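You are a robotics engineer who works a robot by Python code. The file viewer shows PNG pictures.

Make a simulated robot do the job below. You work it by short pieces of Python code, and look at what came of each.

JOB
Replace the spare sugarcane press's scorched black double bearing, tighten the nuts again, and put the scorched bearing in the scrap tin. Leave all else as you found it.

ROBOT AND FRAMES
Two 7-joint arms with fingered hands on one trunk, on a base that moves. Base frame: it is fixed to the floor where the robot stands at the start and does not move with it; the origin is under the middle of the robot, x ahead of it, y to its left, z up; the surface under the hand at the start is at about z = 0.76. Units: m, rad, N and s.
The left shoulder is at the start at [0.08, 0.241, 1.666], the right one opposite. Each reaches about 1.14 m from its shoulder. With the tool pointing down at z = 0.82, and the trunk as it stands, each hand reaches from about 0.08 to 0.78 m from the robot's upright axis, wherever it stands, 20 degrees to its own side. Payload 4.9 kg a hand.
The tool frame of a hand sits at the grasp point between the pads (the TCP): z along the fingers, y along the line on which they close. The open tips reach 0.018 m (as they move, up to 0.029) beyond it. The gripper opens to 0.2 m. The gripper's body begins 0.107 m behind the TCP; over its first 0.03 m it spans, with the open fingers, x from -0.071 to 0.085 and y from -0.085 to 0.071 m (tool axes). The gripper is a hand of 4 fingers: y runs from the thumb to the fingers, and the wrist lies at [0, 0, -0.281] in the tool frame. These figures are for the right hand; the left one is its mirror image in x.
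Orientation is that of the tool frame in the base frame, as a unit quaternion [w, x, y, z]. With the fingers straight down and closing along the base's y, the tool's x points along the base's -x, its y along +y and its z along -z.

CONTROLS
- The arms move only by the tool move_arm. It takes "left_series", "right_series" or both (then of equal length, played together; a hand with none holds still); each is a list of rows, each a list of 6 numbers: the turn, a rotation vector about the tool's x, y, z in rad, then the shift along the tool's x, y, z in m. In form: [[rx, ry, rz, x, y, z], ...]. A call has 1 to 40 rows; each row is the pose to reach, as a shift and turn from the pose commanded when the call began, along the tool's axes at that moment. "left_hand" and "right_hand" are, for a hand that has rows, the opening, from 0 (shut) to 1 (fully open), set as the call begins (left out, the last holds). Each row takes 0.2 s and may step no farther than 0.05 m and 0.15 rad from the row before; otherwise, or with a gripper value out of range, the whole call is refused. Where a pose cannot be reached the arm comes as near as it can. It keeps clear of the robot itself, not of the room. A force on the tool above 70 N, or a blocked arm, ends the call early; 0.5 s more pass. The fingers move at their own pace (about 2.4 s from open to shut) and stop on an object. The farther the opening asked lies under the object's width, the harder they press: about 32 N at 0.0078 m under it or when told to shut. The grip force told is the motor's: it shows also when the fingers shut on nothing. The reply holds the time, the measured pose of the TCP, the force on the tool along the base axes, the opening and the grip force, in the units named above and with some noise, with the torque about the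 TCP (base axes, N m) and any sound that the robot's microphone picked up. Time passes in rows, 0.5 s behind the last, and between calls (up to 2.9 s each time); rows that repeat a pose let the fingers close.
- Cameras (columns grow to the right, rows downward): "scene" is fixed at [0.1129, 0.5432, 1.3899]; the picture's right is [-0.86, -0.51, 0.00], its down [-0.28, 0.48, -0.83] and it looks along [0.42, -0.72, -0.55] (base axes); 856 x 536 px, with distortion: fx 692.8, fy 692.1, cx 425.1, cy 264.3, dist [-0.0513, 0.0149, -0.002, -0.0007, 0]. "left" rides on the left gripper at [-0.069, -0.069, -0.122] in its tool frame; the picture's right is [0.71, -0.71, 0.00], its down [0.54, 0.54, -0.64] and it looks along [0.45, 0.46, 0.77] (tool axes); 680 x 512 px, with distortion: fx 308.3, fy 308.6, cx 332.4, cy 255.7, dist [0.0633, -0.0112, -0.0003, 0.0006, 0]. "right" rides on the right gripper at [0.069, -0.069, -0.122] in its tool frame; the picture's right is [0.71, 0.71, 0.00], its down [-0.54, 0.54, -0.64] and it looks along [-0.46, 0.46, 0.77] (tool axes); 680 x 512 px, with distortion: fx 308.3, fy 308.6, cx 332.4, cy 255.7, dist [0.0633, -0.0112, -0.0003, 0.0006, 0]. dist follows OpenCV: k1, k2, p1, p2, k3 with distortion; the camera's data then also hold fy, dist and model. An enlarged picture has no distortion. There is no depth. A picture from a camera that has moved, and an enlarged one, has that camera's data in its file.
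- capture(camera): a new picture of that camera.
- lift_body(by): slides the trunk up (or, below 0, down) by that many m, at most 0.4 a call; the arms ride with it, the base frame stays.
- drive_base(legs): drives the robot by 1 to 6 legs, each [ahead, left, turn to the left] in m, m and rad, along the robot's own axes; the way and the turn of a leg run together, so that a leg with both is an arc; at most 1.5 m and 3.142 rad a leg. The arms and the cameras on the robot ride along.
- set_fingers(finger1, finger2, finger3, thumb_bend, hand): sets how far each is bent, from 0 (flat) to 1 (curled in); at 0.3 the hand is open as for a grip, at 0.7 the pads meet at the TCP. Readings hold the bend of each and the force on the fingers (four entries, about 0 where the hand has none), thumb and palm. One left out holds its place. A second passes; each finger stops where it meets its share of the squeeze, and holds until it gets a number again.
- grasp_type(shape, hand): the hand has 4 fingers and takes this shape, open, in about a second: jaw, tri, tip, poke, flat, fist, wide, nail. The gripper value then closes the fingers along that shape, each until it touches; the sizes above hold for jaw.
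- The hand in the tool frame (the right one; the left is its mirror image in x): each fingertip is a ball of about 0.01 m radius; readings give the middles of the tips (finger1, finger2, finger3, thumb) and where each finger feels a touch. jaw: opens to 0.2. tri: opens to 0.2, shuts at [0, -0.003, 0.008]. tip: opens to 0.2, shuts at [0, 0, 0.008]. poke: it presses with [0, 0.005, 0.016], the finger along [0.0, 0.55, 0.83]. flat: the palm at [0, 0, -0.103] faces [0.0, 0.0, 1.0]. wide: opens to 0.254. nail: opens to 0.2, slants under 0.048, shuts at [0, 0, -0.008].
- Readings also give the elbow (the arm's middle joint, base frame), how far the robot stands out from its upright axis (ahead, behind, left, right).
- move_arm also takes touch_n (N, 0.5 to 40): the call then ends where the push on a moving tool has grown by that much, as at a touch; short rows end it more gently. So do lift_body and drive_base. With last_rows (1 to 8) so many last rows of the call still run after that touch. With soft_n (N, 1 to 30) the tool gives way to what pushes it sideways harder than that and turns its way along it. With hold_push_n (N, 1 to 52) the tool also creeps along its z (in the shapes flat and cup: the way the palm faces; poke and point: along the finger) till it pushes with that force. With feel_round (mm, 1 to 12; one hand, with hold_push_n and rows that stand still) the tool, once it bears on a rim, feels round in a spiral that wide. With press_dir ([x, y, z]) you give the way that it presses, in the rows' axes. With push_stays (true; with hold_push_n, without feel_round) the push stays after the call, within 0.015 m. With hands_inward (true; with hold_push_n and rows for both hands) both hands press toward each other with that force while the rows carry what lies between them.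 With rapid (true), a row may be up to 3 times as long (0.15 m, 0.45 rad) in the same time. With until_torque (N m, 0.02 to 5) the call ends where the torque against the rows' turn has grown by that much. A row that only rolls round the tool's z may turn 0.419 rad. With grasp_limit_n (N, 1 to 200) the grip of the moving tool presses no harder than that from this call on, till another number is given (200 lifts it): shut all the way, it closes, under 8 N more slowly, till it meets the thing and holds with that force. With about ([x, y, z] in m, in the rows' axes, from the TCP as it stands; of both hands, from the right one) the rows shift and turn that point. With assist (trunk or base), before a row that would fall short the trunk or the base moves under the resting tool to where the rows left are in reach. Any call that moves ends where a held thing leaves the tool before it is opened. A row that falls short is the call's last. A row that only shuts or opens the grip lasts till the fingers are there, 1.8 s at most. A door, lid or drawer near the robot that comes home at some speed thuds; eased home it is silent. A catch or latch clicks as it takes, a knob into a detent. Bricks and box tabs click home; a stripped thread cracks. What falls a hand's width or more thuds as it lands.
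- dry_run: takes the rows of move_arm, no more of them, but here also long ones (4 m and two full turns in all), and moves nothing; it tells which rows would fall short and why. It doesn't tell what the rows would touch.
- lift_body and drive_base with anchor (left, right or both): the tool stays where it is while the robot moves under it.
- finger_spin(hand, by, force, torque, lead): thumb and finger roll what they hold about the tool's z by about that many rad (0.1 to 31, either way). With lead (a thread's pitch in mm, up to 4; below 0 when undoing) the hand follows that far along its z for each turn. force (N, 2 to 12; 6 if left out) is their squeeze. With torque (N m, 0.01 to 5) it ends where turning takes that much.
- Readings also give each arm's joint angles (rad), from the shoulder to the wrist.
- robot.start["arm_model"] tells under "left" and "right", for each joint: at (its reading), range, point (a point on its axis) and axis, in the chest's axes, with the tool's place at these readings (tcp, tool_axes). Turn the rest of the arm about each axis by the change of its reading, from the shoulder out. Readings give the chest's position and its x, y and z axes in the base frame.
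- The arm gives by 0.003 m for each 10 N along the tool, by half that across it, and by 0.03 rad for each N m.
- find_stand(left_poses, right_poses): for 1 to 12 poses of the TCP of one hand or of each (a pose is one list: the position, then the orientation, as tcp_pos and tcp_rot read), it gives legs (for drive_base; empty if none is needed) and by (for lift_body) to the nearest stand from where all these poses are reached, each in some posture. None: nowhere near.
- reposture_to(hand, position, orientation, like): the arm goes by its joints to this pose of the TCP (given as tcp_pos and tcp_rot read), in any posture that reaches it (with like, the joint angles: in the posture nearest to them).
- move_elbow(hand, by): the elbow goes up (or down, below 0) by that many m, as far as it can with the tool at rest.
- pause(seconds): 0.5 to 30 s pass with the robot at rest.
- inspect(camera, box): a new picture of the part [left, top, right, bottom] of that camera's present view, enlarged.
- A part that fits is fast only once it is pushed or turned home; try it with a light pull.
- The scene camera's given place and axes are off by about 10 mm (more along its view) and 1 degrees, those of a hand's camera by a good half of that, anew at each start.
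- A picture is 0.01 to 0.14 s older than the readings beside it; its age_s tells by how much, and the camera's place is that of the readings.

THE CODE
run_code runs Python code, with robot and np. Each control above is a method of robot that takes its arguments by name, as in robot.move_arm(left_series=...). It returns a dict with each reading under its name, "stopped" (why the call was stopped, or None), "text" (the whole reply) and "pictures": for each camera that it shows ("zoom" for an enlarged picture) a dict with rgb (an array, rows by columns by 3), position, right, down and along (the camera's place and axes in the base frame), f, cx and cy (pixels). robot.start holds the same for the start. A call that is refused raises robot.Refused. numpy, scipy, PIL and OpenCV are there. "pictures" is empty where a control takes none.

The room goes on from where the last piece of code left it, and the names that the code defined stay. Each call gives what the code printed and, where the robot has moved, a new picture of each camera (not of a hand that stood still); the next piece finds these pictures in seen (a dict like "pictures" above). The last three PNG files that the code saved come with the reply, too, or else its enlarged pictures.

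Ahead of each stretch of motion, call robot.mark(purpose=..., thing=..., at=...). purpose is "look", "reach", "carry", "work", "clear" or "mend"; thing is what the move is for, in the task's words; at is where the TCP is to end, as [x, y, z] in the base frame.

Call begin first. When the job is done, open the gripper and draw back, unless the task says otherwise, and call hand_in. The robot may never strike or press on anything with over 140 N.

Request:
begin()

```text
The code runs in /workdir/runs/start0.
t: 0.0
left_tcp_pos: [0.672, 0.096, 1.1195]
left_tcp_rot: [-0.001, 0.0, 1.0, 0.0]
left_force: [-0.8, 0.1, -1.0]
left_ft_torque: [-0.02, -0.02, -0.01]
left_width: 0.2
left_grasp_force: 0.1
left_shape: jaw
left_bend: [0.3, 0.3, 0.3, 0.3]
left_finger forces: [0.0, 0.1, 0.0, 0.1, 0.0, 0.0]
left_fingertips: [[-0.1098, -0.0005, 0.0079], [0.0006, 0.1097, 0.0086], [0.1101, 0.0003, 0.0081], [0.0005, -0.1098, 0.0084]]
left_joint angles: [-0.267, 0.398, 0.035, 1.597, -0.016, -1.993, 1.799]
left_elbow: [0.2824, 0.1838, 1.2698]
right_tcp_pos: [0.3602, -0.3424, 1.0331]
right_tcp_rot: [-0.001, 0.001, 1.0, 0.0]
right_force: [0.3, -0.1, 0.4]
right_ft_torque: [-0.01, 0.0, 0.01]
right_width: 0.1998
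right_grasp_force: 0.1
right_shape: jaw
right_bend: [0.3, 0.3, 0.3, 0.3]
right_finger forces: [0.1, 0.0, 0.0, 0.0, 0.1, 0.0]
right_fingertips: [[0.1089, -0.0006, 0.0073], [0.0, 0.1095, 0.008], [-0.1087, -0.0005, 0.0082], [0.0001, -0.1107, 0.0077]]
right_joint angles: [0.068, -0.353, 0.208, 2.218, 0.075, -1.871, -1.812]
right_elbow: [-0.0374, -0.2414, 1.2317]
trunk travel left (down, up): [-0.684, 0.156]
robot x, y, heading: [-0.0016, -0.0023, -0.002]
stands out: [0.792, 0.3, 0.336, 0.463]
chest position: [0.005, -0.0018, 1.6656]
chest axes: [[1.0, 0.0, -0.0027], [0.0, 1.0, 0.0007], [0.0027, -0.0007, 1.0]]
at 0 s; pictures: scene, right, left
```

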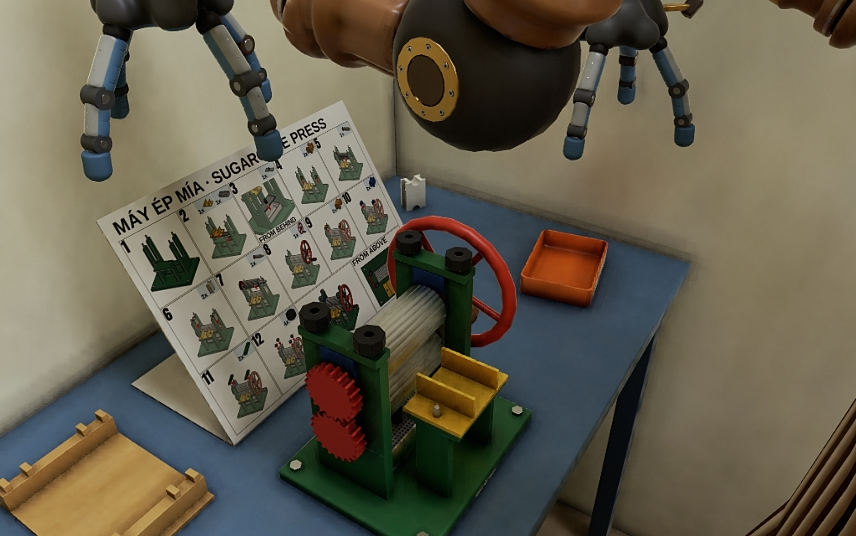

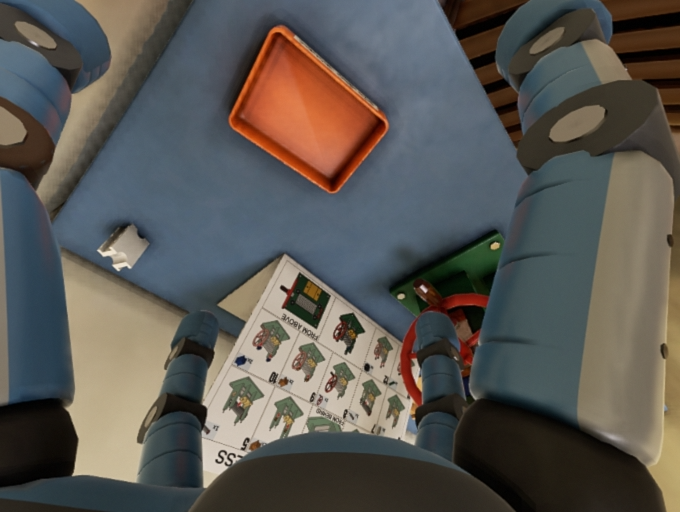

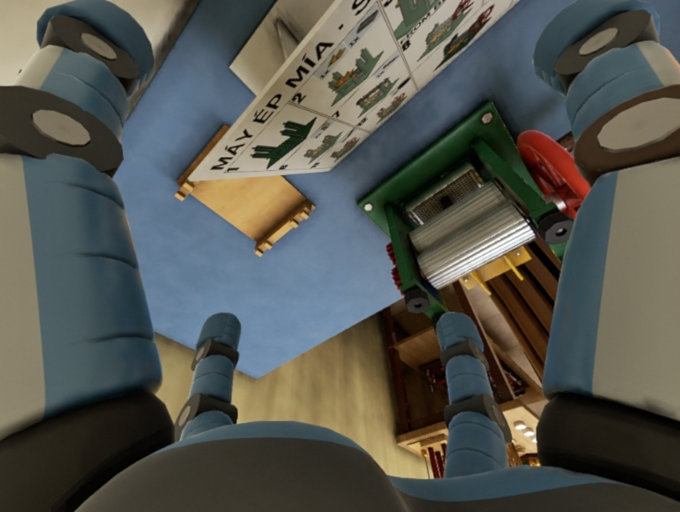

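```python
from PIL import Image
import cv2, json
def save(p,name): Image.fromarray(p['rgb']).save(name)
r=robot.inspect(camera='scene',box=[90,90,420,450]); save(r['pictures']['zoom'],'z1.png')
r=robot.inspect(camera='scene',box=[270,200,550,536]); save(r['pictures']['zoom'],'z2.png')
print(r['text'])
print({k:v for k,v in r['pictures']['zoom'].items() if k!='rgb'}, r['pictures']['zoom']['rgb'].shape)
print(robot.start.keys())
print(robot.start['arm_model'])
```

```text
1.58 times; it has an f, cx and cy of its own
{'position': array([0.1129, 0.5432, 1.3899]), 'right': array([-0.8629, -0.5055,  0.    ]), 'down': array([-0.2805,  0.4788, -0.8319]), 'along': array([ 0.4205, -0.7178, -0.5549]), 'f': 1094.0, 'cx': 451.9, 'cy': 101.7, 'age_s': 0.102} (537, 856, 3)
dict_keys(['stopped', 'text', 't', 'left_tcp_pos', 'left_tcp_rot', 'left_force', 'left_ft_torque', 'left_width', 'left_grasp_force', 'left_shape', 'left_bend', 'left_finger forces', 'left_fingertips', 'left_joint angles', 'left_elbow', 'right_tcp_pos', 'right_tcp_rot', 'right_force', 'right_ft_torque', 'right_width', 'right_grasp_force', 'right_shape', 'right_bend', 'right_finger forces', 'right_fingertips', 'right_joint angles', 'right_elbow', 'trunk travel left (down, up)', 'robot x, y, heading', 'stands out', 'chest position', 'chest axes', 'pictures', 'arm_model'])
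{'left': {'at': [-0.26651, 0.39828, 0.03508, 1.5968, -0.01536, -1.99317, 1.79874], 'range': [[-1.8675, 1.8675], [-1.15192, 2.16421], [-2.56563, 2.56563], [0.03491, 2.56563], [-2.86234, 2.86234], [-2.00713, 2.00713], [-3.00197, 3.00197]], 'point': [[0.0751, 0.2422, 0.1105], [0.0754, 0.2421, 0.0002], [0.126, 0.2283, -0.1233], [0.281, 0.1875, -0.3954], [0.4147, 0.1559, -0.3784], [0.6636, 0.0981, -0.2622], [0.6639, 0.0981, -0.3322]], 'axis': [[-0.0027, 0.0007, 1.0], [-0.2634, -0.9647, 0.0], [-0.3766, 0.1028, 0.9207], [-0.232, -0.9726, 0.0137], [-0.8867, 0.2057, -0.414], [-0.2259, -0.9741, -0.0002], [-0.0045, 0.0008, 1.0]], 'slides': [False, False, False, False, False, False, False], 'tcp': [0.6648, 0.0979, -0.5429], 'tool_axes': [[-1.0, 0.0, -0.0045], [0.0, 1.0, -0.0008], [0.0045, -0.0008, -1.0]]}, 'right': {'at': [0.06859, -0.35221, 0.20752, 2.21884, 0.07487, -1.87117, -1.81183], 'range': [[-1.8675, 1.8675], [-1.15192, 2.16421], [-2.56563, 2.56563], [0.03491, 2.56563], [-2.86234, 2.86234], [-2.00713, 2.00713], [-3.00197, 3.00197]], 'point': [[0.0751, -0.2397, 0.1108], [0.0754, -0.2398, 0.0005], [0.0296, -0.2367, -0.1255], [-0.0399, -0.2406, -0.4335], [0.0937, -0.2767, -0.4332], [0.3537, -0.3407, -0.349], [0.354, -0.3407, -0.419]], 'axis': [[0.0027, -0.0007, -1.0], [-0.0685, -0.9977, 0.0005], [-0.3416, 0.023, -0.9396], [-0.2601, -0.963, 0.071], [0.9262, -0.228, 0.3002], [-0.2389, -0.971, -0.0004], [0.0046, -0.0007, -1.0]], 'slides': [False, False, False, False, False, False, False], 'tcp': [0.355, -0.3409, -0.6297], 'tool_axes': [[-1.0, 0.0002, -0.0046], [0.0002, 1.0, -0.0007], [0.0046, -0.0007, -1.0]]}}
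at 0 s; pictures: z1.png, z2.png
```

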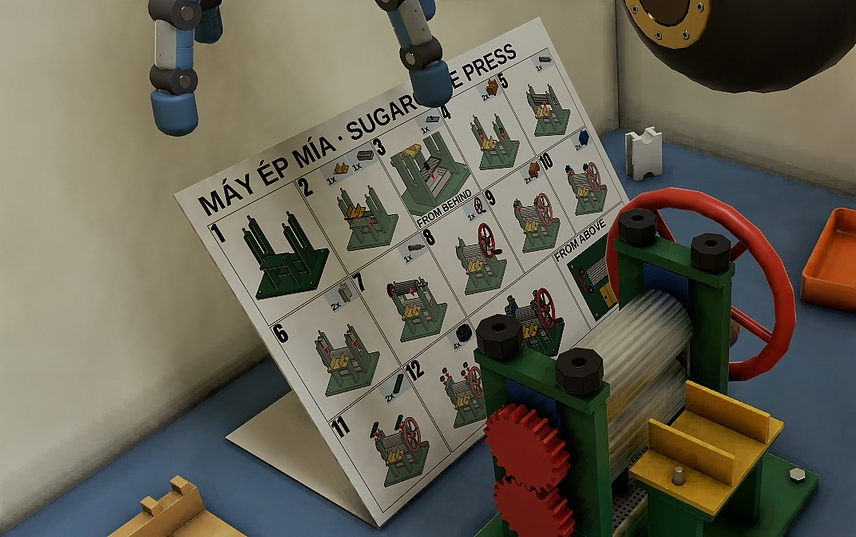

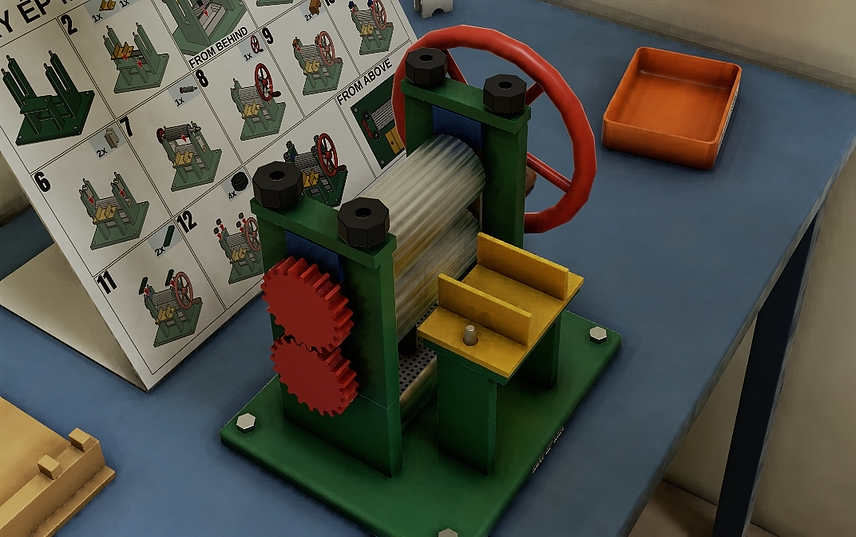

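```python
def zoom(cam,box,name=None):
    r=robot.inspect(camera=cam,box=[int(b) for b in box]); p=r['pictures']['zoom']
    if name: save(p,name)
    return p
zoom('scene',[180,140,320,290],'z1.png')
zoom('scene',[275,120,400,280],'z2.png')
zoom('scene',[170,265,320,425],'z3.png')
```

```text
at 0 s; pictures: z1.png, z2.png, z3.png
```

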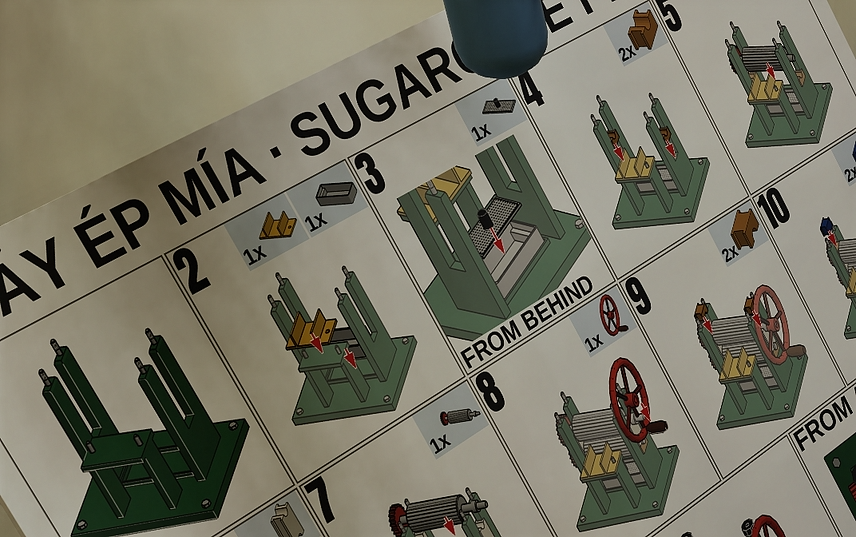

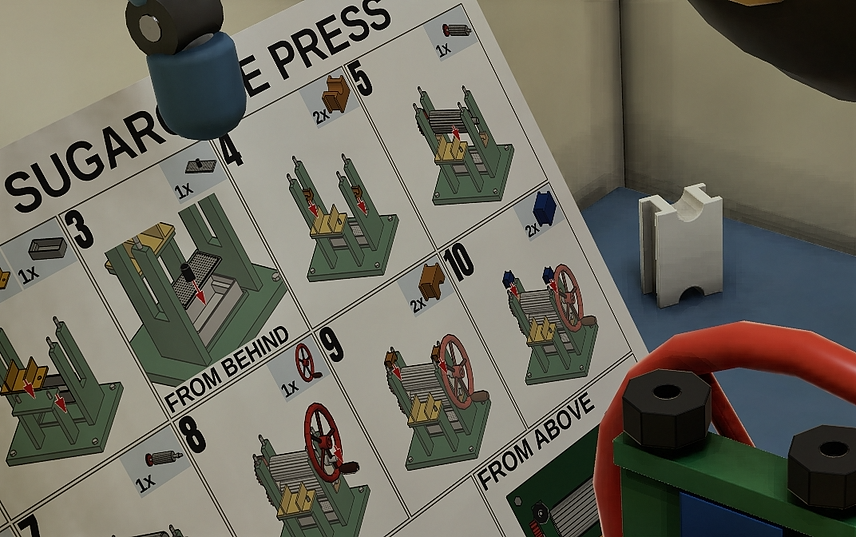

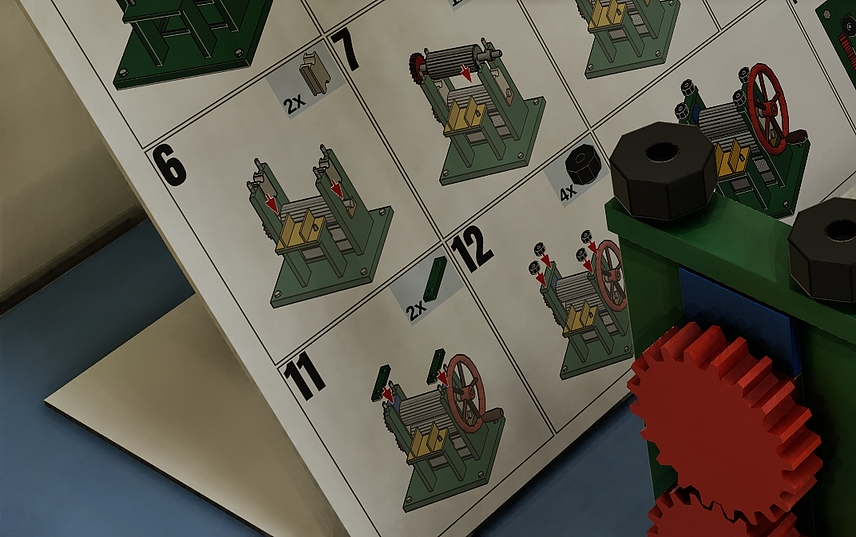

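```python
p=zoom('right',[200,250,420,460]); Image.fromarray(p['rgb']).rotate(180).save('z1.png')
zoom('left',[340,90,600,330],'z2.png')
zoom('right',[380,220,520,420],'z3.png')
```

```text
at 0 s; pictures: z1.png, z2.png, z3.png
```

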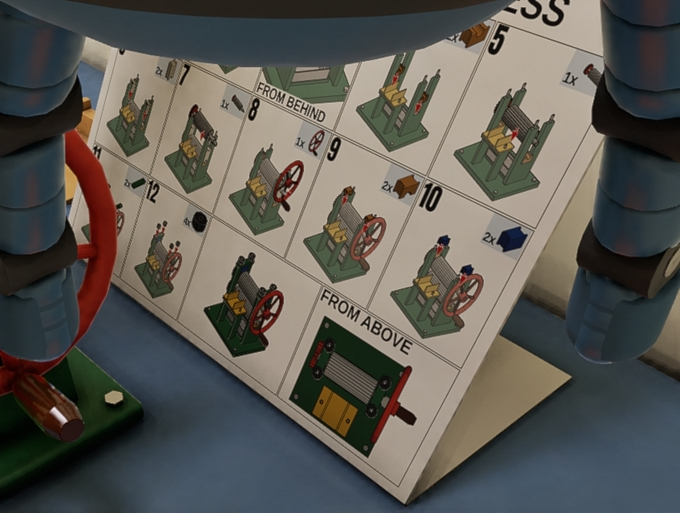

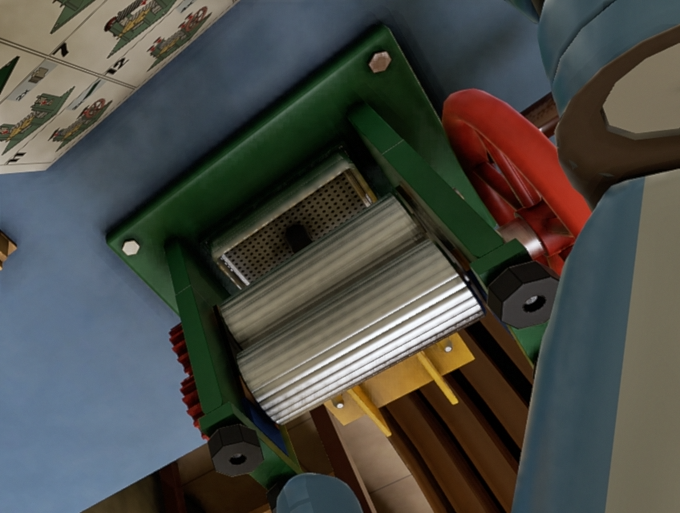

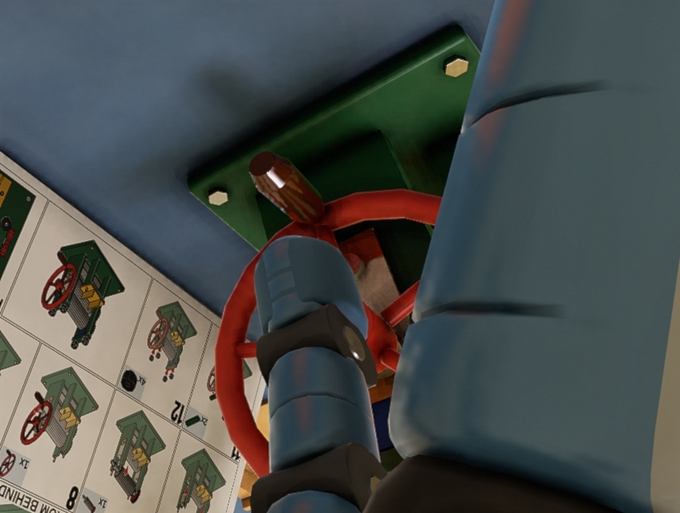

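```python
zoom('scene',[280,290,425,400],'z1.png')
zoom('scene',[380,210,525,330],'z2.png')
zoom('scene',[0,390,230,536],'z3.png')
```

```text
at 0 s; pictures: z1.png, z2.png, z3.png
```

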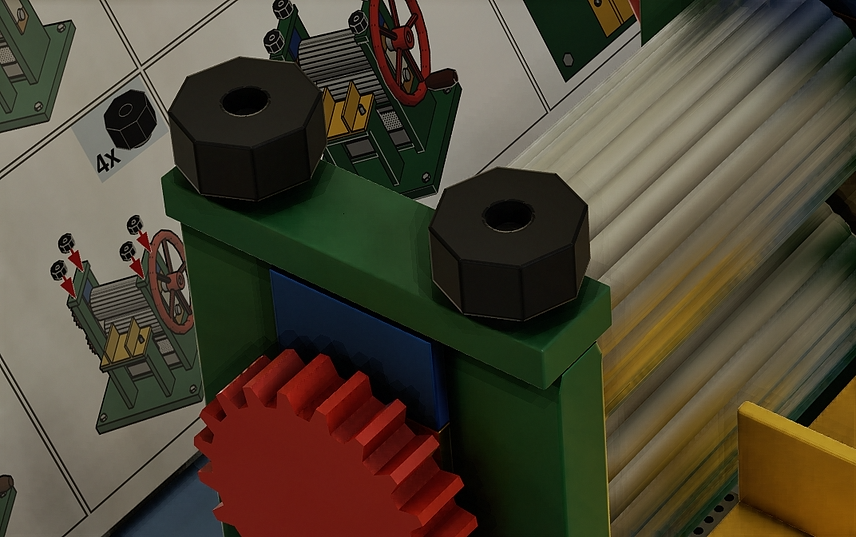

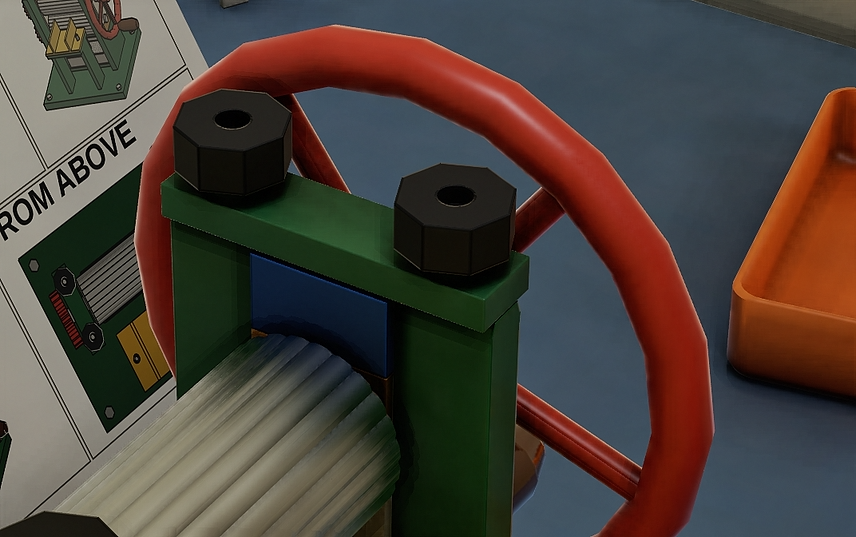

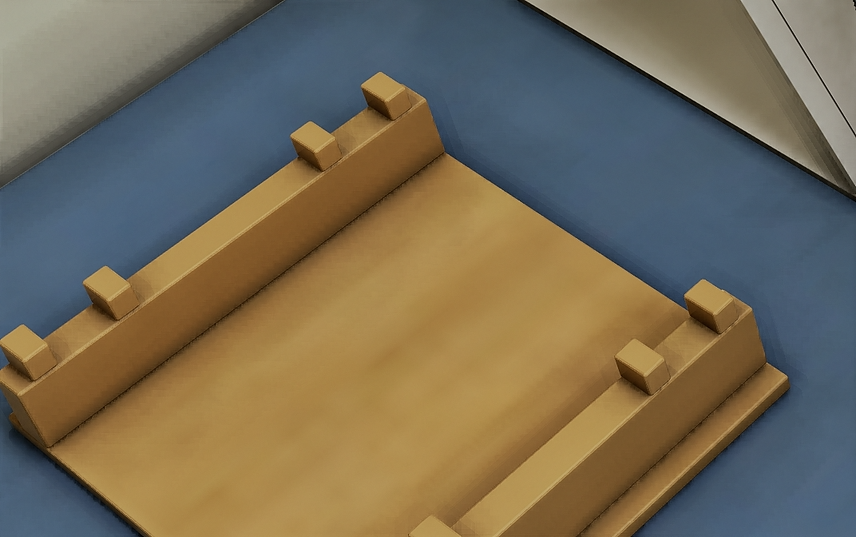

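```python
zoom('scene',[275,215,335,295],'z1.png')
zoom('scene',[228,255,292,325],'z2.png')
p=zoom('right',[325,360,395,420]); Image.fromarray(p['rgb']).rotate(180).save('z3.png')
```

```text
at 0 s; pictures: z1.png, z2.png, z3.png
```

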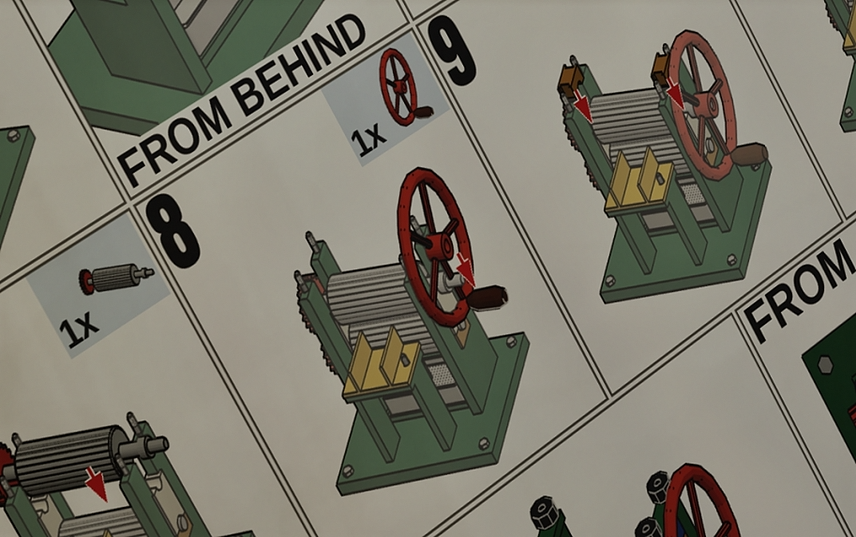

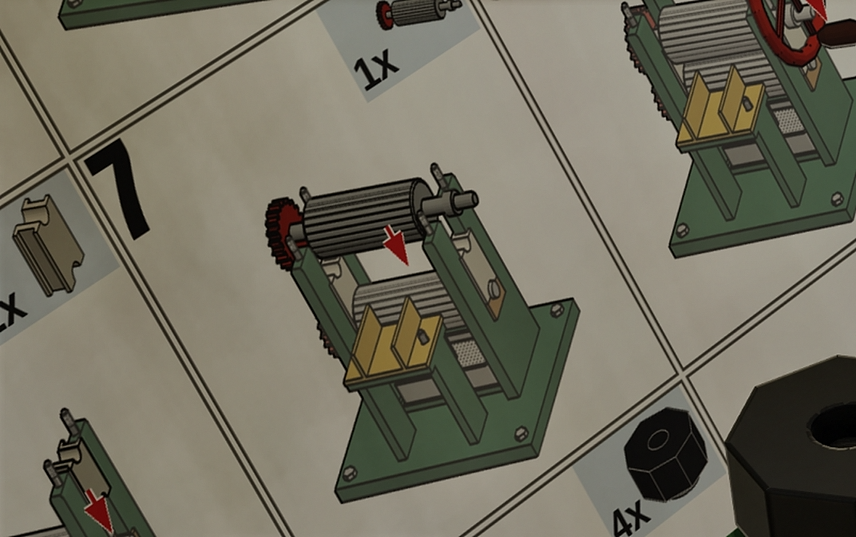

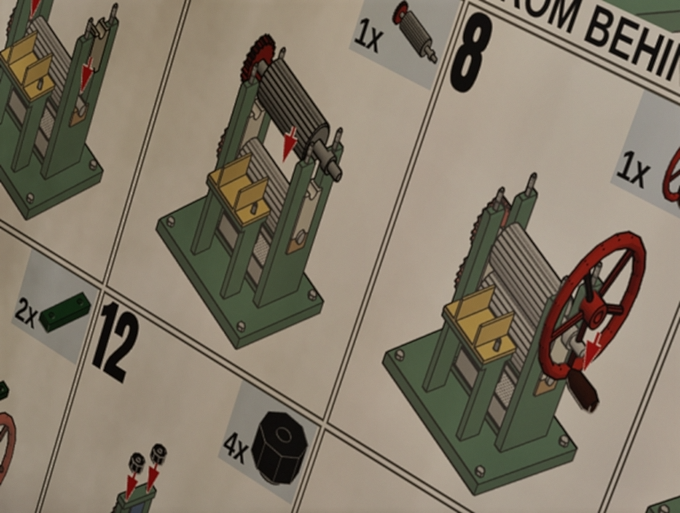

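```python
for c,p in robot.start['pictures'].items():
    print(c,{k:v for k,v in p.items() if k!='rgb'})
import os; print(os.listdir('.'))
import pickle
from scipy.spatial.transform import Rotation as Rot
from scipy.optimize import least_squares
np.set_printoptions(precision=4,suppress=True,linewidth=160)
pL1=zoom('left',[350,190,450,320],'z1.png')
pL2=zoom('left',[470,95,590,255],'z2.png')
pR1=zoom('right',[90,210,165,285],'z3.png')
print({k:v for k,v in pL1.items() if k!='rgb'})
```

```text
scene {'position': array([0.1129, 0.5432, 1.3899]), 'right': array([-0.8629, -0.5055,  0.    ]), 'down': array([-0.2805,  0.4788, -0.8319]), 'along': array([ 0.4205, -0.7178, -0.5549]), 'f': 692.8, 'cx': 425.1, 'cy': 264.3, 'fy': 692.1, 'dist': array([-0.0513,  0.0149, -0.002 , -0.0007,  0.    ]), 'model': 'radial', 'age_s': 0.102}
right {'position': array([ 0.2921, -0.4114,  1.1565]), 'right': array([-7.070e-01,  7.072e-01,  7.000e-04]), 'down': array([0.5421, 0.5413, 0.6427]), 'along': array([ 0.4542,  0.4548, -0.7661]), 'f': 308.3, 'cx': 332.4, 'cy': 255.7, 'fy': 308.6, 'dist': array([ 0.0633, -0.0112, -0.0003,  0.0006,  0.    ]), 'model': 'radial', 'age_s': 0.07}
left {'position': array([0.7393, 0.0284, 1.2405]), 'right': array([-0.7064, -0.7078,  0.002 ]), 'down': array([-0.5412,  0.542 ,  0.6429]), 'along': array([-0.4562,  0.4531, -0.7659]), 'f': 308.3, 'cx': 332.4, 'cy': 255.7, 'fy': 308.6, 'dist': array([ 0.0633, -0.0112, -0.0003,  0.0006,  0.    ]), 'model': 'radial', 'age_s': 0.084}
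['now.json', '.link', '.new', '.mark', '.shown', 'z3.png', 'z1.png', 'printed.txt', 'pics', 'z2.png']
{'position': array([0.7393, 0.0284, 1.2405]), 'right': array([-0.7064, -0.7078,  0.002 ]), 'down': array([-0.5412,  0.542 ,  0.6429]), 'along': array([-0.4562,  0.4531, -0.7659]), 'f': 1222.0, 'cx': 74.3, 'cy': 259.2, 'age_s': 0.084}
at 0 s; pictures: z1.png, z2.png, z3.png
```

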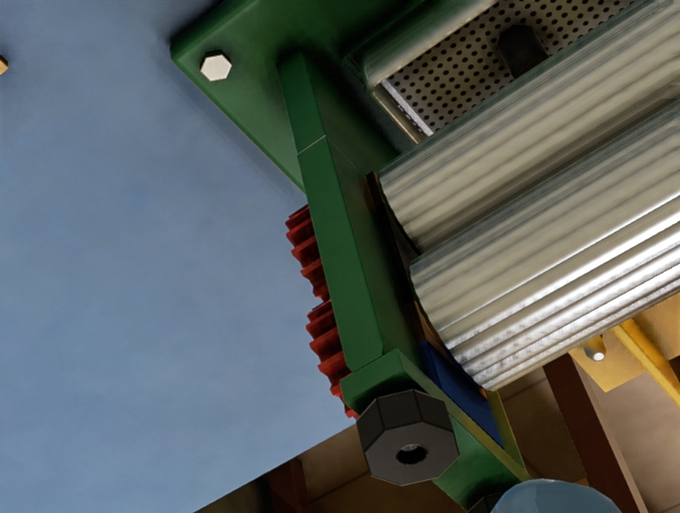

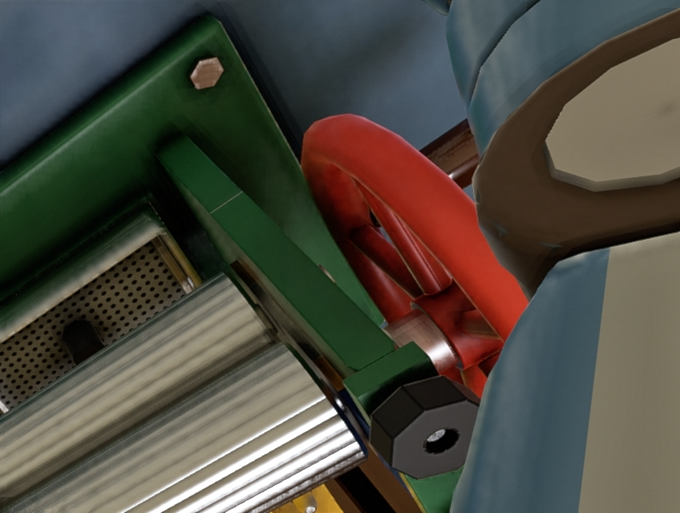

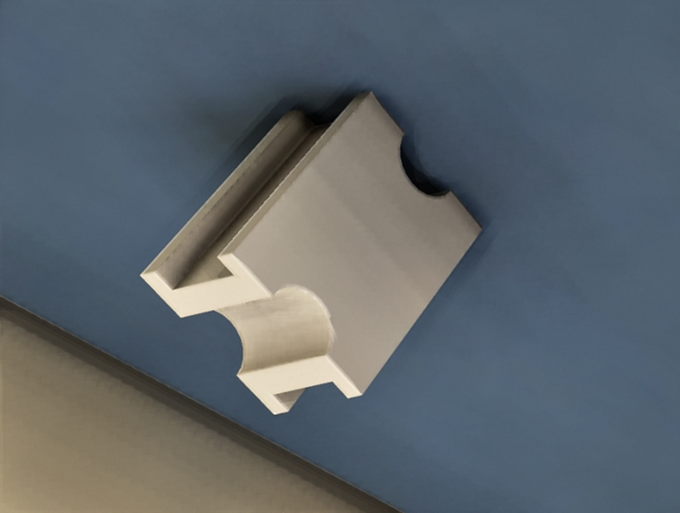

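```python
def ray(p,u,v):
    if 'dist' in p and p.get('dist') is not None:
        K=np.array([[p['f'],0,p['cx']],[0,p['fy'],p['cy']],[0,0,1]])
        x,y=cv2.undistortPointsIter(np.array([[[u,v]]],float),K,np.array(p['dist'],float),None,None,(3,50,1e-9))[0,0]
    else:
        x=(u-p['cx'])/p['f']; y=(v-p['cy'])/p['f']
    d=p['right']*x+p['down']*y+p['along']
    return np.array(p['position']),d/np.linalg.norm(d)
def proj(p,X):
    X=np.atleast_2d(X)-p['position']
    c=np.stack([X@p['right'],X@p['down'],X@p['along']],1)
    x=c[:,0]/c[:,2]; y=c[:,1]/c[:,2]
    if 'dist' in p and p.get('dist') is not None:
        k1,k2,p1,p2,k3=p['dist']; r2=x*x+y*y; s=1+k1*r2+k2*r2*r2+k3*r2**3
        xd=x*s+2*p1*x*y+p2*(r2+2*x*x); yd=y*s+p1*(r2+2*y*y)+2*p2*x*y
        return np.stack([p['f']*xd+p['cx'],p['fy']*yd+p['cy']],1)
    return np.stack([p['f']*x+p['cx'],p['f']*y+p['cy']],1)
def tri(obs):
    A=np.zeros((3,3)); b=np.zeros(3); rs=[]
    for p,u,v in obs:
        o,d=ray(p,u,v); M=np.eye(3)-np.outer(d,d); A+=M; b+=M@o; rs.append((o,M))
    X=np.linalg.solve(A,b)
    return X,[round(float(np.linalg.norm(M@(X-o))),4) for o,M in rs]
def onz(p,u,v,z):
    o,d=ray(p,u,v); return o+d*(z-o[2])/d[2]
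S0,L0,R0=[robot.start['pictures'][c] for c in('scene','left','right')]
pS1=zoom('scene',[280,290,425,400]); pS2=zoom('scene',[380,210,525,330]); pS3=zoom('scene',[0,390,230,536])
pS4=zoom('scene',[270,420,450,536],'z1.png'); pS5=zoom('scene',[400,340,545,440],'z2.png'); pS6=zoom('scene',[350,150,490,240],'z3.png')
pR2=zoom('right',[380,220,520,420])
print('nut far-left',tri([(pS1,245,100),(pL1,411,455)]))
print('nut far-right',tri([(pS2,233,119),(pL2,442,440)]))
print('bolt far-left',tri([(S0,296,465),(pL1,216,67)]))
print('bolt far-right',tri([(pR2,218,198),(pL2,207,74)]))
print('bolt near-right',tri([(pR2,456,67),(S0,517,409)]))
```

```text
nut far-left (array([0.4632, 0.1546, 0.9947]), [0.0028, 0.0028])
nut far-right (array([ 0.4556, -0.003 ,  0.994 ]), [0.0027, 0.0027])
bolt far-left (array([0.4968, 0.1774, 0.7809]), [0.0035, 0.0035])
bolt far-right (array([ 0.4932, -0.0308,  0.7804]), [0.0043, 0.0043])
bolt near-right (array([ 0.3225, -0.0286,  0.7808]), [0.0036, 0.0036])
at 0 s; pictures: z1.png, z2.png, z3.png
```

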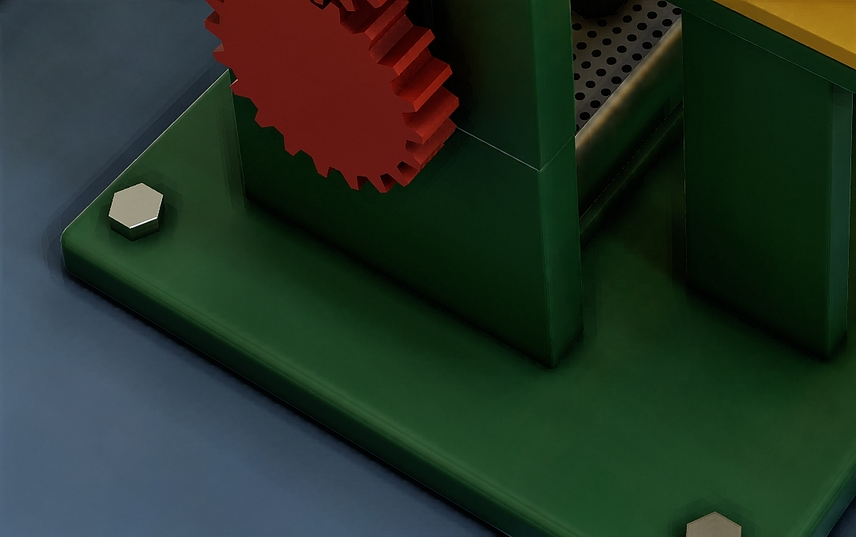

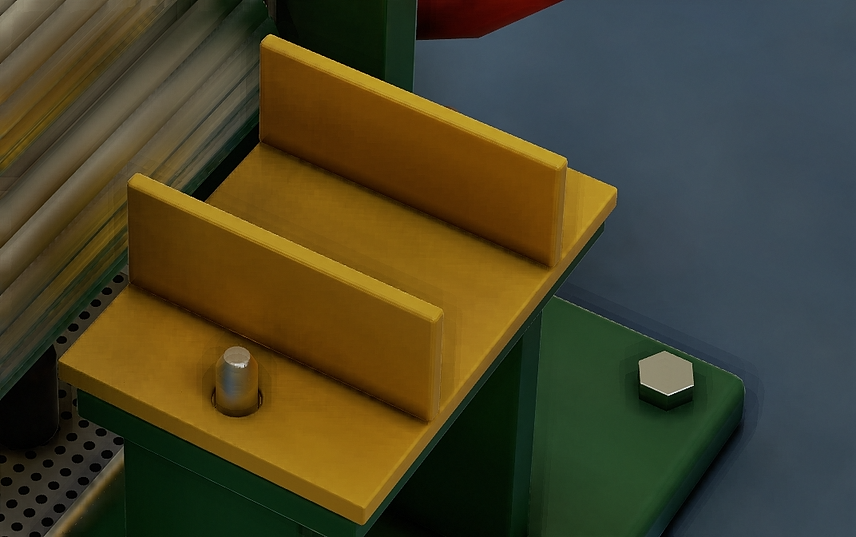

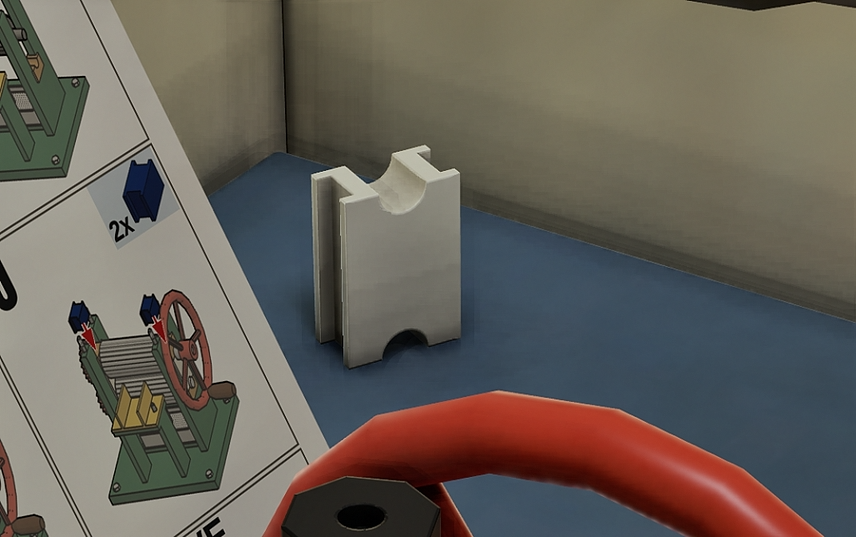

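```python
pL3=zoom('left',[165,115,345,265],'z1.png')
pS7=zoom('scene',[500,215,700,330],'z2.png')
pR3=zoom('right',[205,15,400,200],'z3.png')
```

```text
at 0 s; pictures: z1.png, z2.png, z3.png
```

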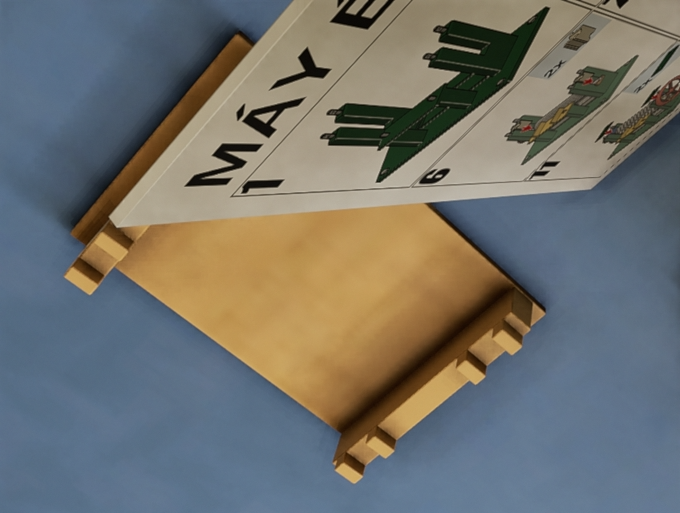

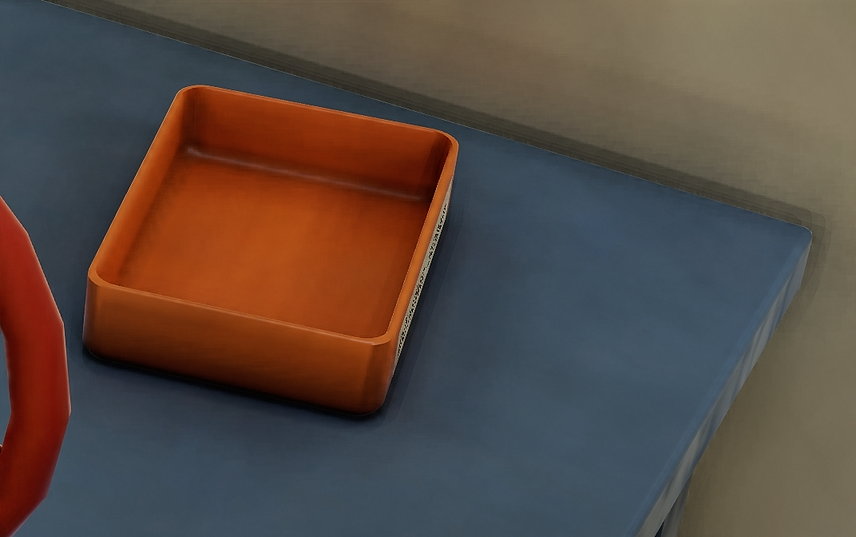

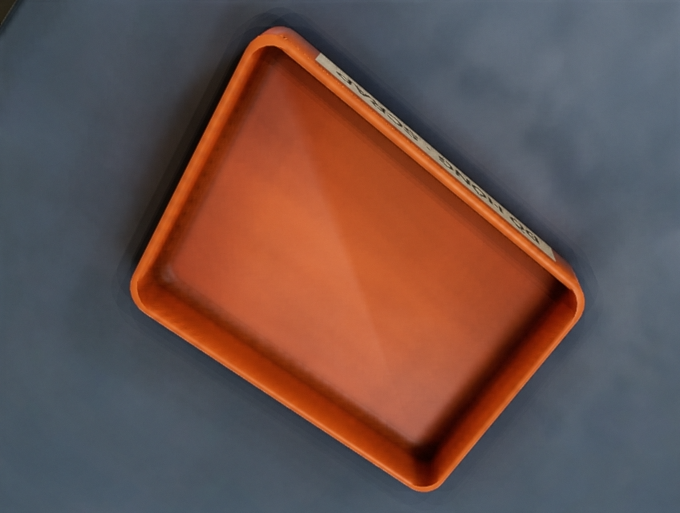

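```python
pL4=zoom('left',[440,220,560,310],'z1.png')
pR4=zoom('right',[205,245,335,345],'z2.png')
pS8=zoom('scene',[90,200,300,450],'z3.png')
```

```text
at 0 s; pictures: z1.png, z2.png, z3.png
```

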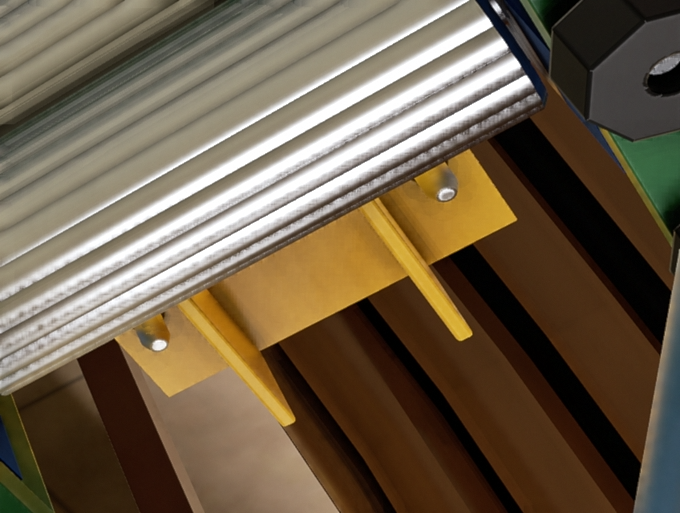

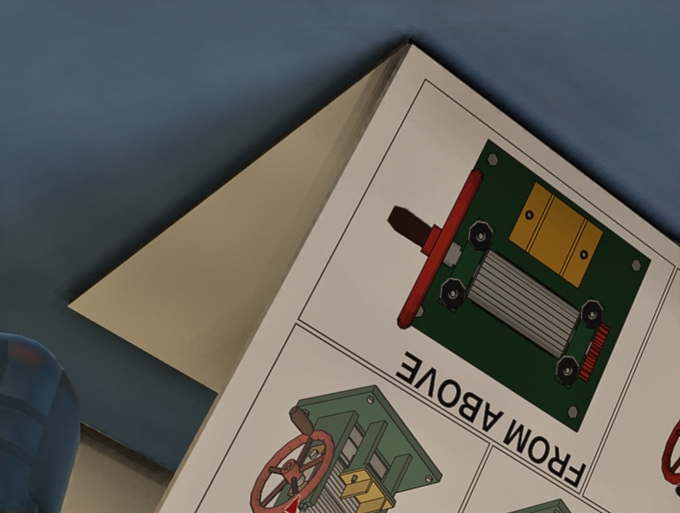

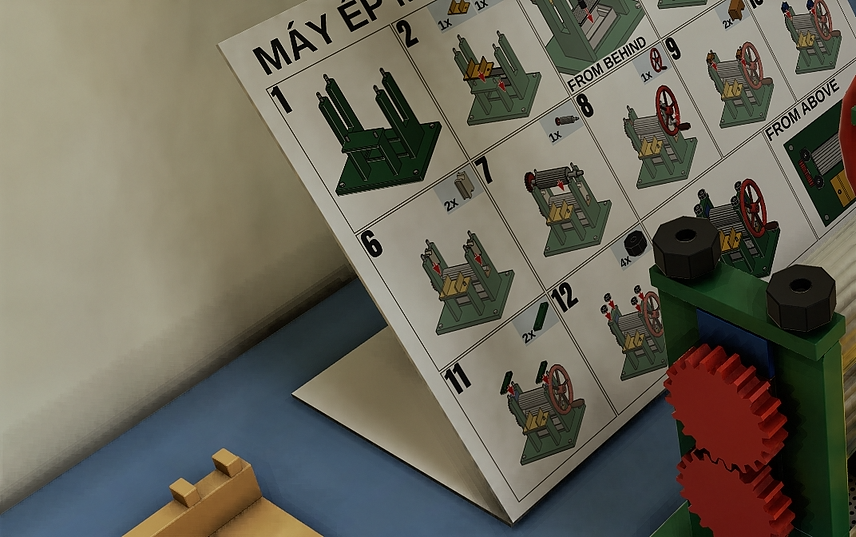

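```python
OBS=[]  # (cam, pic, u, v, name, sigma_px)
def meta(p): return {k:v for k,v in p.items() if k!='rgb'}
def ob(cam,p,name,u,v,s=2.0): OBS.append((cam,meta(p),u,v,name,s))
for a in [('scene',pS1,'nFL',245,100),('left',pL1,'nFL',411,455),('scene',pS2,'nFR',233,119),('left',pL2,'nFR',442,440),
 ('scene',pS1,'nNL',508,215),('scene',pS2,'nNR',456,195),
 ('scene',pS4,'bFL',136,204),('left',pL1,'bFL',216,67),('right',pR2,'bFR',218,198),('left',pL2,'bFR',207,74),
 ('right',pR2,'bNR',456,67),('scene',pS5,'bNR',666,372),('scene',pS4,'bNL',714,533),
 ('scene',pS5,'pinL',237,354),('left',pL4,'pinL',159,345),('scene',pS5,'trNL',362,509),('left',pL4,'trNL',170,397),
 ('scene',pS5,'trNR',618,189),('left',pL4,'trNR',517,218),
 ('scene',pS3,'pgN1',709,296),('left',pL3,'pgN1',508,341),('scene',pS3,'pgN2',638,355),('left',pL3,'pgN2',471,371),
 ('left',pL3,'pgN3',381,445),('left',pL3,'pgN4',349,470),('scene',pS3,'pgF1',383,86),('scene',pS3,'pgF2',313,135),
 ('scene',pS3,'pgF3',106,281),('left',pL3,'pgF3',110,247),('scene',pS3,'pgF4',25,341),('left',pL3,'pgF4',81,278),
 ('scene',pS8,'poTL',265,88),('left',pL3,'poTL',231,196),('scene',pS8,'poBL',513,522),('left',pL3,'poBL',592,188),
 ('scene',pS6,'sT1',345,203),('right',pR1,'sT1',361,394),('scene',pS6,'sT2',460,174),('right',pR1,'sT2',234,254),
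 ('scene',pS6,'sB1',349,367),('right',pR1,'sB1',482,229),('scene',pS6,'sB2',461,338),('right',pR1,'sB2',372,92),
 ('scene',pS6,'sT3',312,175),('right',pR1,'sT3',276,415),('scene',pS6,'sT4',426,146),('right',pR1,'sT4',140,274)]: ob(*a)
for a in [('scene',pS7,'t1',92,278),('right',pR3,'t1',424,488),('scene',pS7,'t2',384,341),('right',pR3,'t2',581,301),
 ('scene',pS7,'t3',455,137),('right',pR3,'t3',268,39),('scene',pS7,'t4',186,88),('right',pR3,'t4',134,298)]: ob(*a,s=5)
SAMEZ=[['nFL','nFR','nNL','nNR'],['bFL','bFR','bNR','bNL'],['pgN1','pgN2','pgN3','pgN4','pgF1','pgF2','pgF3','pgF4'],['sT1','sT2','sT3','sT4'],['sB1','sB2'],['t1','t2','t3','t4'],['trNL','trNR']]
SAMEXY=[('sT1','sB1'),('sT2','sB2')]
CAL={c:np.zeros(6) for c in('scene','left','right')}
def cor(cam,p,cal=None):
    e=CAL[cam] if cal is None else cal
    R=np.stack([p['right'],p['down'],p['along']],1)
    U,_,Vt=np.linalg.svd(R); R=U@Vt
    R2=R@Rot.from_rotvec(e[3:]).as_matrix()
    q=dict(p); q['position']=np.array(p['position'])+R@e[:3]; q['right'],q['down'],q['along']=R2.T
    return q
PTS={}
def solve(extra=None,verbose=True):
    names=sorted({o[4] for o in OBS}); ix={n:i for i,n in enumerate(names)}
    X0=[]
    for n in names:
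        os_=[(cor(o[0],o[1]),o[2],o[3]) for o in OBS if o[4]==n]
        X0.append(PTS[n] if n in PTS else (tri(os_)[0] if len(os_)>1 else onz(*os_[0],0.85)))
    cams=list(CAL)
    def res(x):
        cal={c:x[6*i:6*i+6] for i,c in enumerate(cams)}; P=x[18:].reshape(-1,3); r=[]
        cache={}
        for c,p,u,v,n,s in OBS:
            k=(c,tuple(p['position']),p['f'],p['cx'])
            if k not in cache: cache[k]=cor(c,p,cal[c])
            r+=list((proj(cache[k],P[ix[n]])[0]-[u,v])/s)
        for g in SAMEZ:
            g=[n for n in g if n in ix]
            for n in g[1:]: r.append((P[ix[n],2]-P[ix[g[0]],2])/0.0003)
        for a,b in SAMEXY: r+=list((P[ix[a],:2]-P[ix[b],:2])/0.0003)
        r+=list(cal['scene']/np.array([.006,.006,.012,.011,.011,.011]))
        for c in('left','right'): r+=list(cal[c]/np.array([.0035,.0035,.006,.006,.006,.006]))
        if extra: r+=list(extra({n:P[ix[n]] for n in names}))
        return np.array(r)
    x0=np.concatenate([CAL[c] for c in cams]+X0)
    s=least_squares(res,x0,loss='soft_l1',x_scale=0.01)
    for i,c in enumerate(cams): CAL[c]=s.x[6*i:6*i+6]
    for n in names: PTS[n]=s.x[18+3*ix[n]:21+3*ix[n]]
    if verbose:
        print('cost',s.cost); print(CAL)
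        r=res(s.x)
        for i,o in enumerate(OBS):
            if np.hypot(*r[2*i:2*i+2])>1.5: print('big',o[0],o[4],r[2*i:2*i+2]*o[5])
    return s
def rect(P):
    r=[]
    for a,b,c,d in [('nFL','nFR','nNR','nNL'),('bFL','bFR','bNR','bNL')]:
        r+=list((P[a]-P[b]+P[c]-P[d])[:2]/0.0003)
        u=P[a]-P[b]; v=P[a]-P[d]
        r.append(u@v/np.linalg.norm(u)/0.0003)
    return r
s=solve(rect)
for n,v in PTS.items(): print(n,v)
```

```text
cost 4.357349543650717
{'scene': array([-0.0006, -0.0003, -0.0013, -0.0015, -0.0074,  0.001 ]), 'left': array([ 0.0002, -0.0017, -0.0025,  0.0034, -0.0021, -0.0004]), 'right': array([ 0.0019,  0.0001, -0.0005, -0.0009,  0.002 , -0.0028])}
bFL [0.5018 0.1779 0.7795]
bFR [ 0.4932 -0.0308  0.7795]
bNL [0.3326 0.1848 0.7796]
bNR [ 0.3238 -0.0239  0.7795]
nFL [0.4675 0.1545 0.9935]
nFR [ 0.4609 -0.0033  0.9935]
nNL [0.4037 0.1572 0.9935]
nNR [ 0.3971 -0.0006  0.9935]
pgF1 [0.7339 0.2501 0.8004]
pgF2 [0.7352 0.2757 0.8004]
pgF3 [0.7379 0.3458 0.8005]
pgF4 [0.7389 0.3711 0.8003]
pgN1 [0.5763 0.2567 0.8004]
pgN2 [0.578  0.2826 0.8004]
pgN3 [0.5808 0.351  0.8004]
pgN4 [0.5825 0.3766 0.8004]
pinL [0.3546 0.1193 0.8947]
poBL [0.5917 0.1837 0.7646]
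poTL [0.7253 0.17   0.9979]
sB1 [ 0.7147 -0.3974  0.7603]
sB2 [ 0.6947 -0.4316  0.7602]
sT1 [ 0.7147 -0.3974  0.8176]
sT2 [ 0.6947 -0.4316  0.8177]
sT3 [ 0.7335 -0.4079  0.8177]
sT4 [ 0.7137 -0.443   0.8176]
t1 [ 0.4294 -0.2706  0.7936]
t2 [ 0.3267 -0.2857  0.7936]
t3 [ 0.3481 -0.4262  0.7936]
t4 [ 0.4515 -0.4105  0.7936]
trNL [0.3213 0.1313 0.8832]
trNR [0.317  0.0315 0.8832]
at 0 s; pictures: none, as the robot has not moved
```

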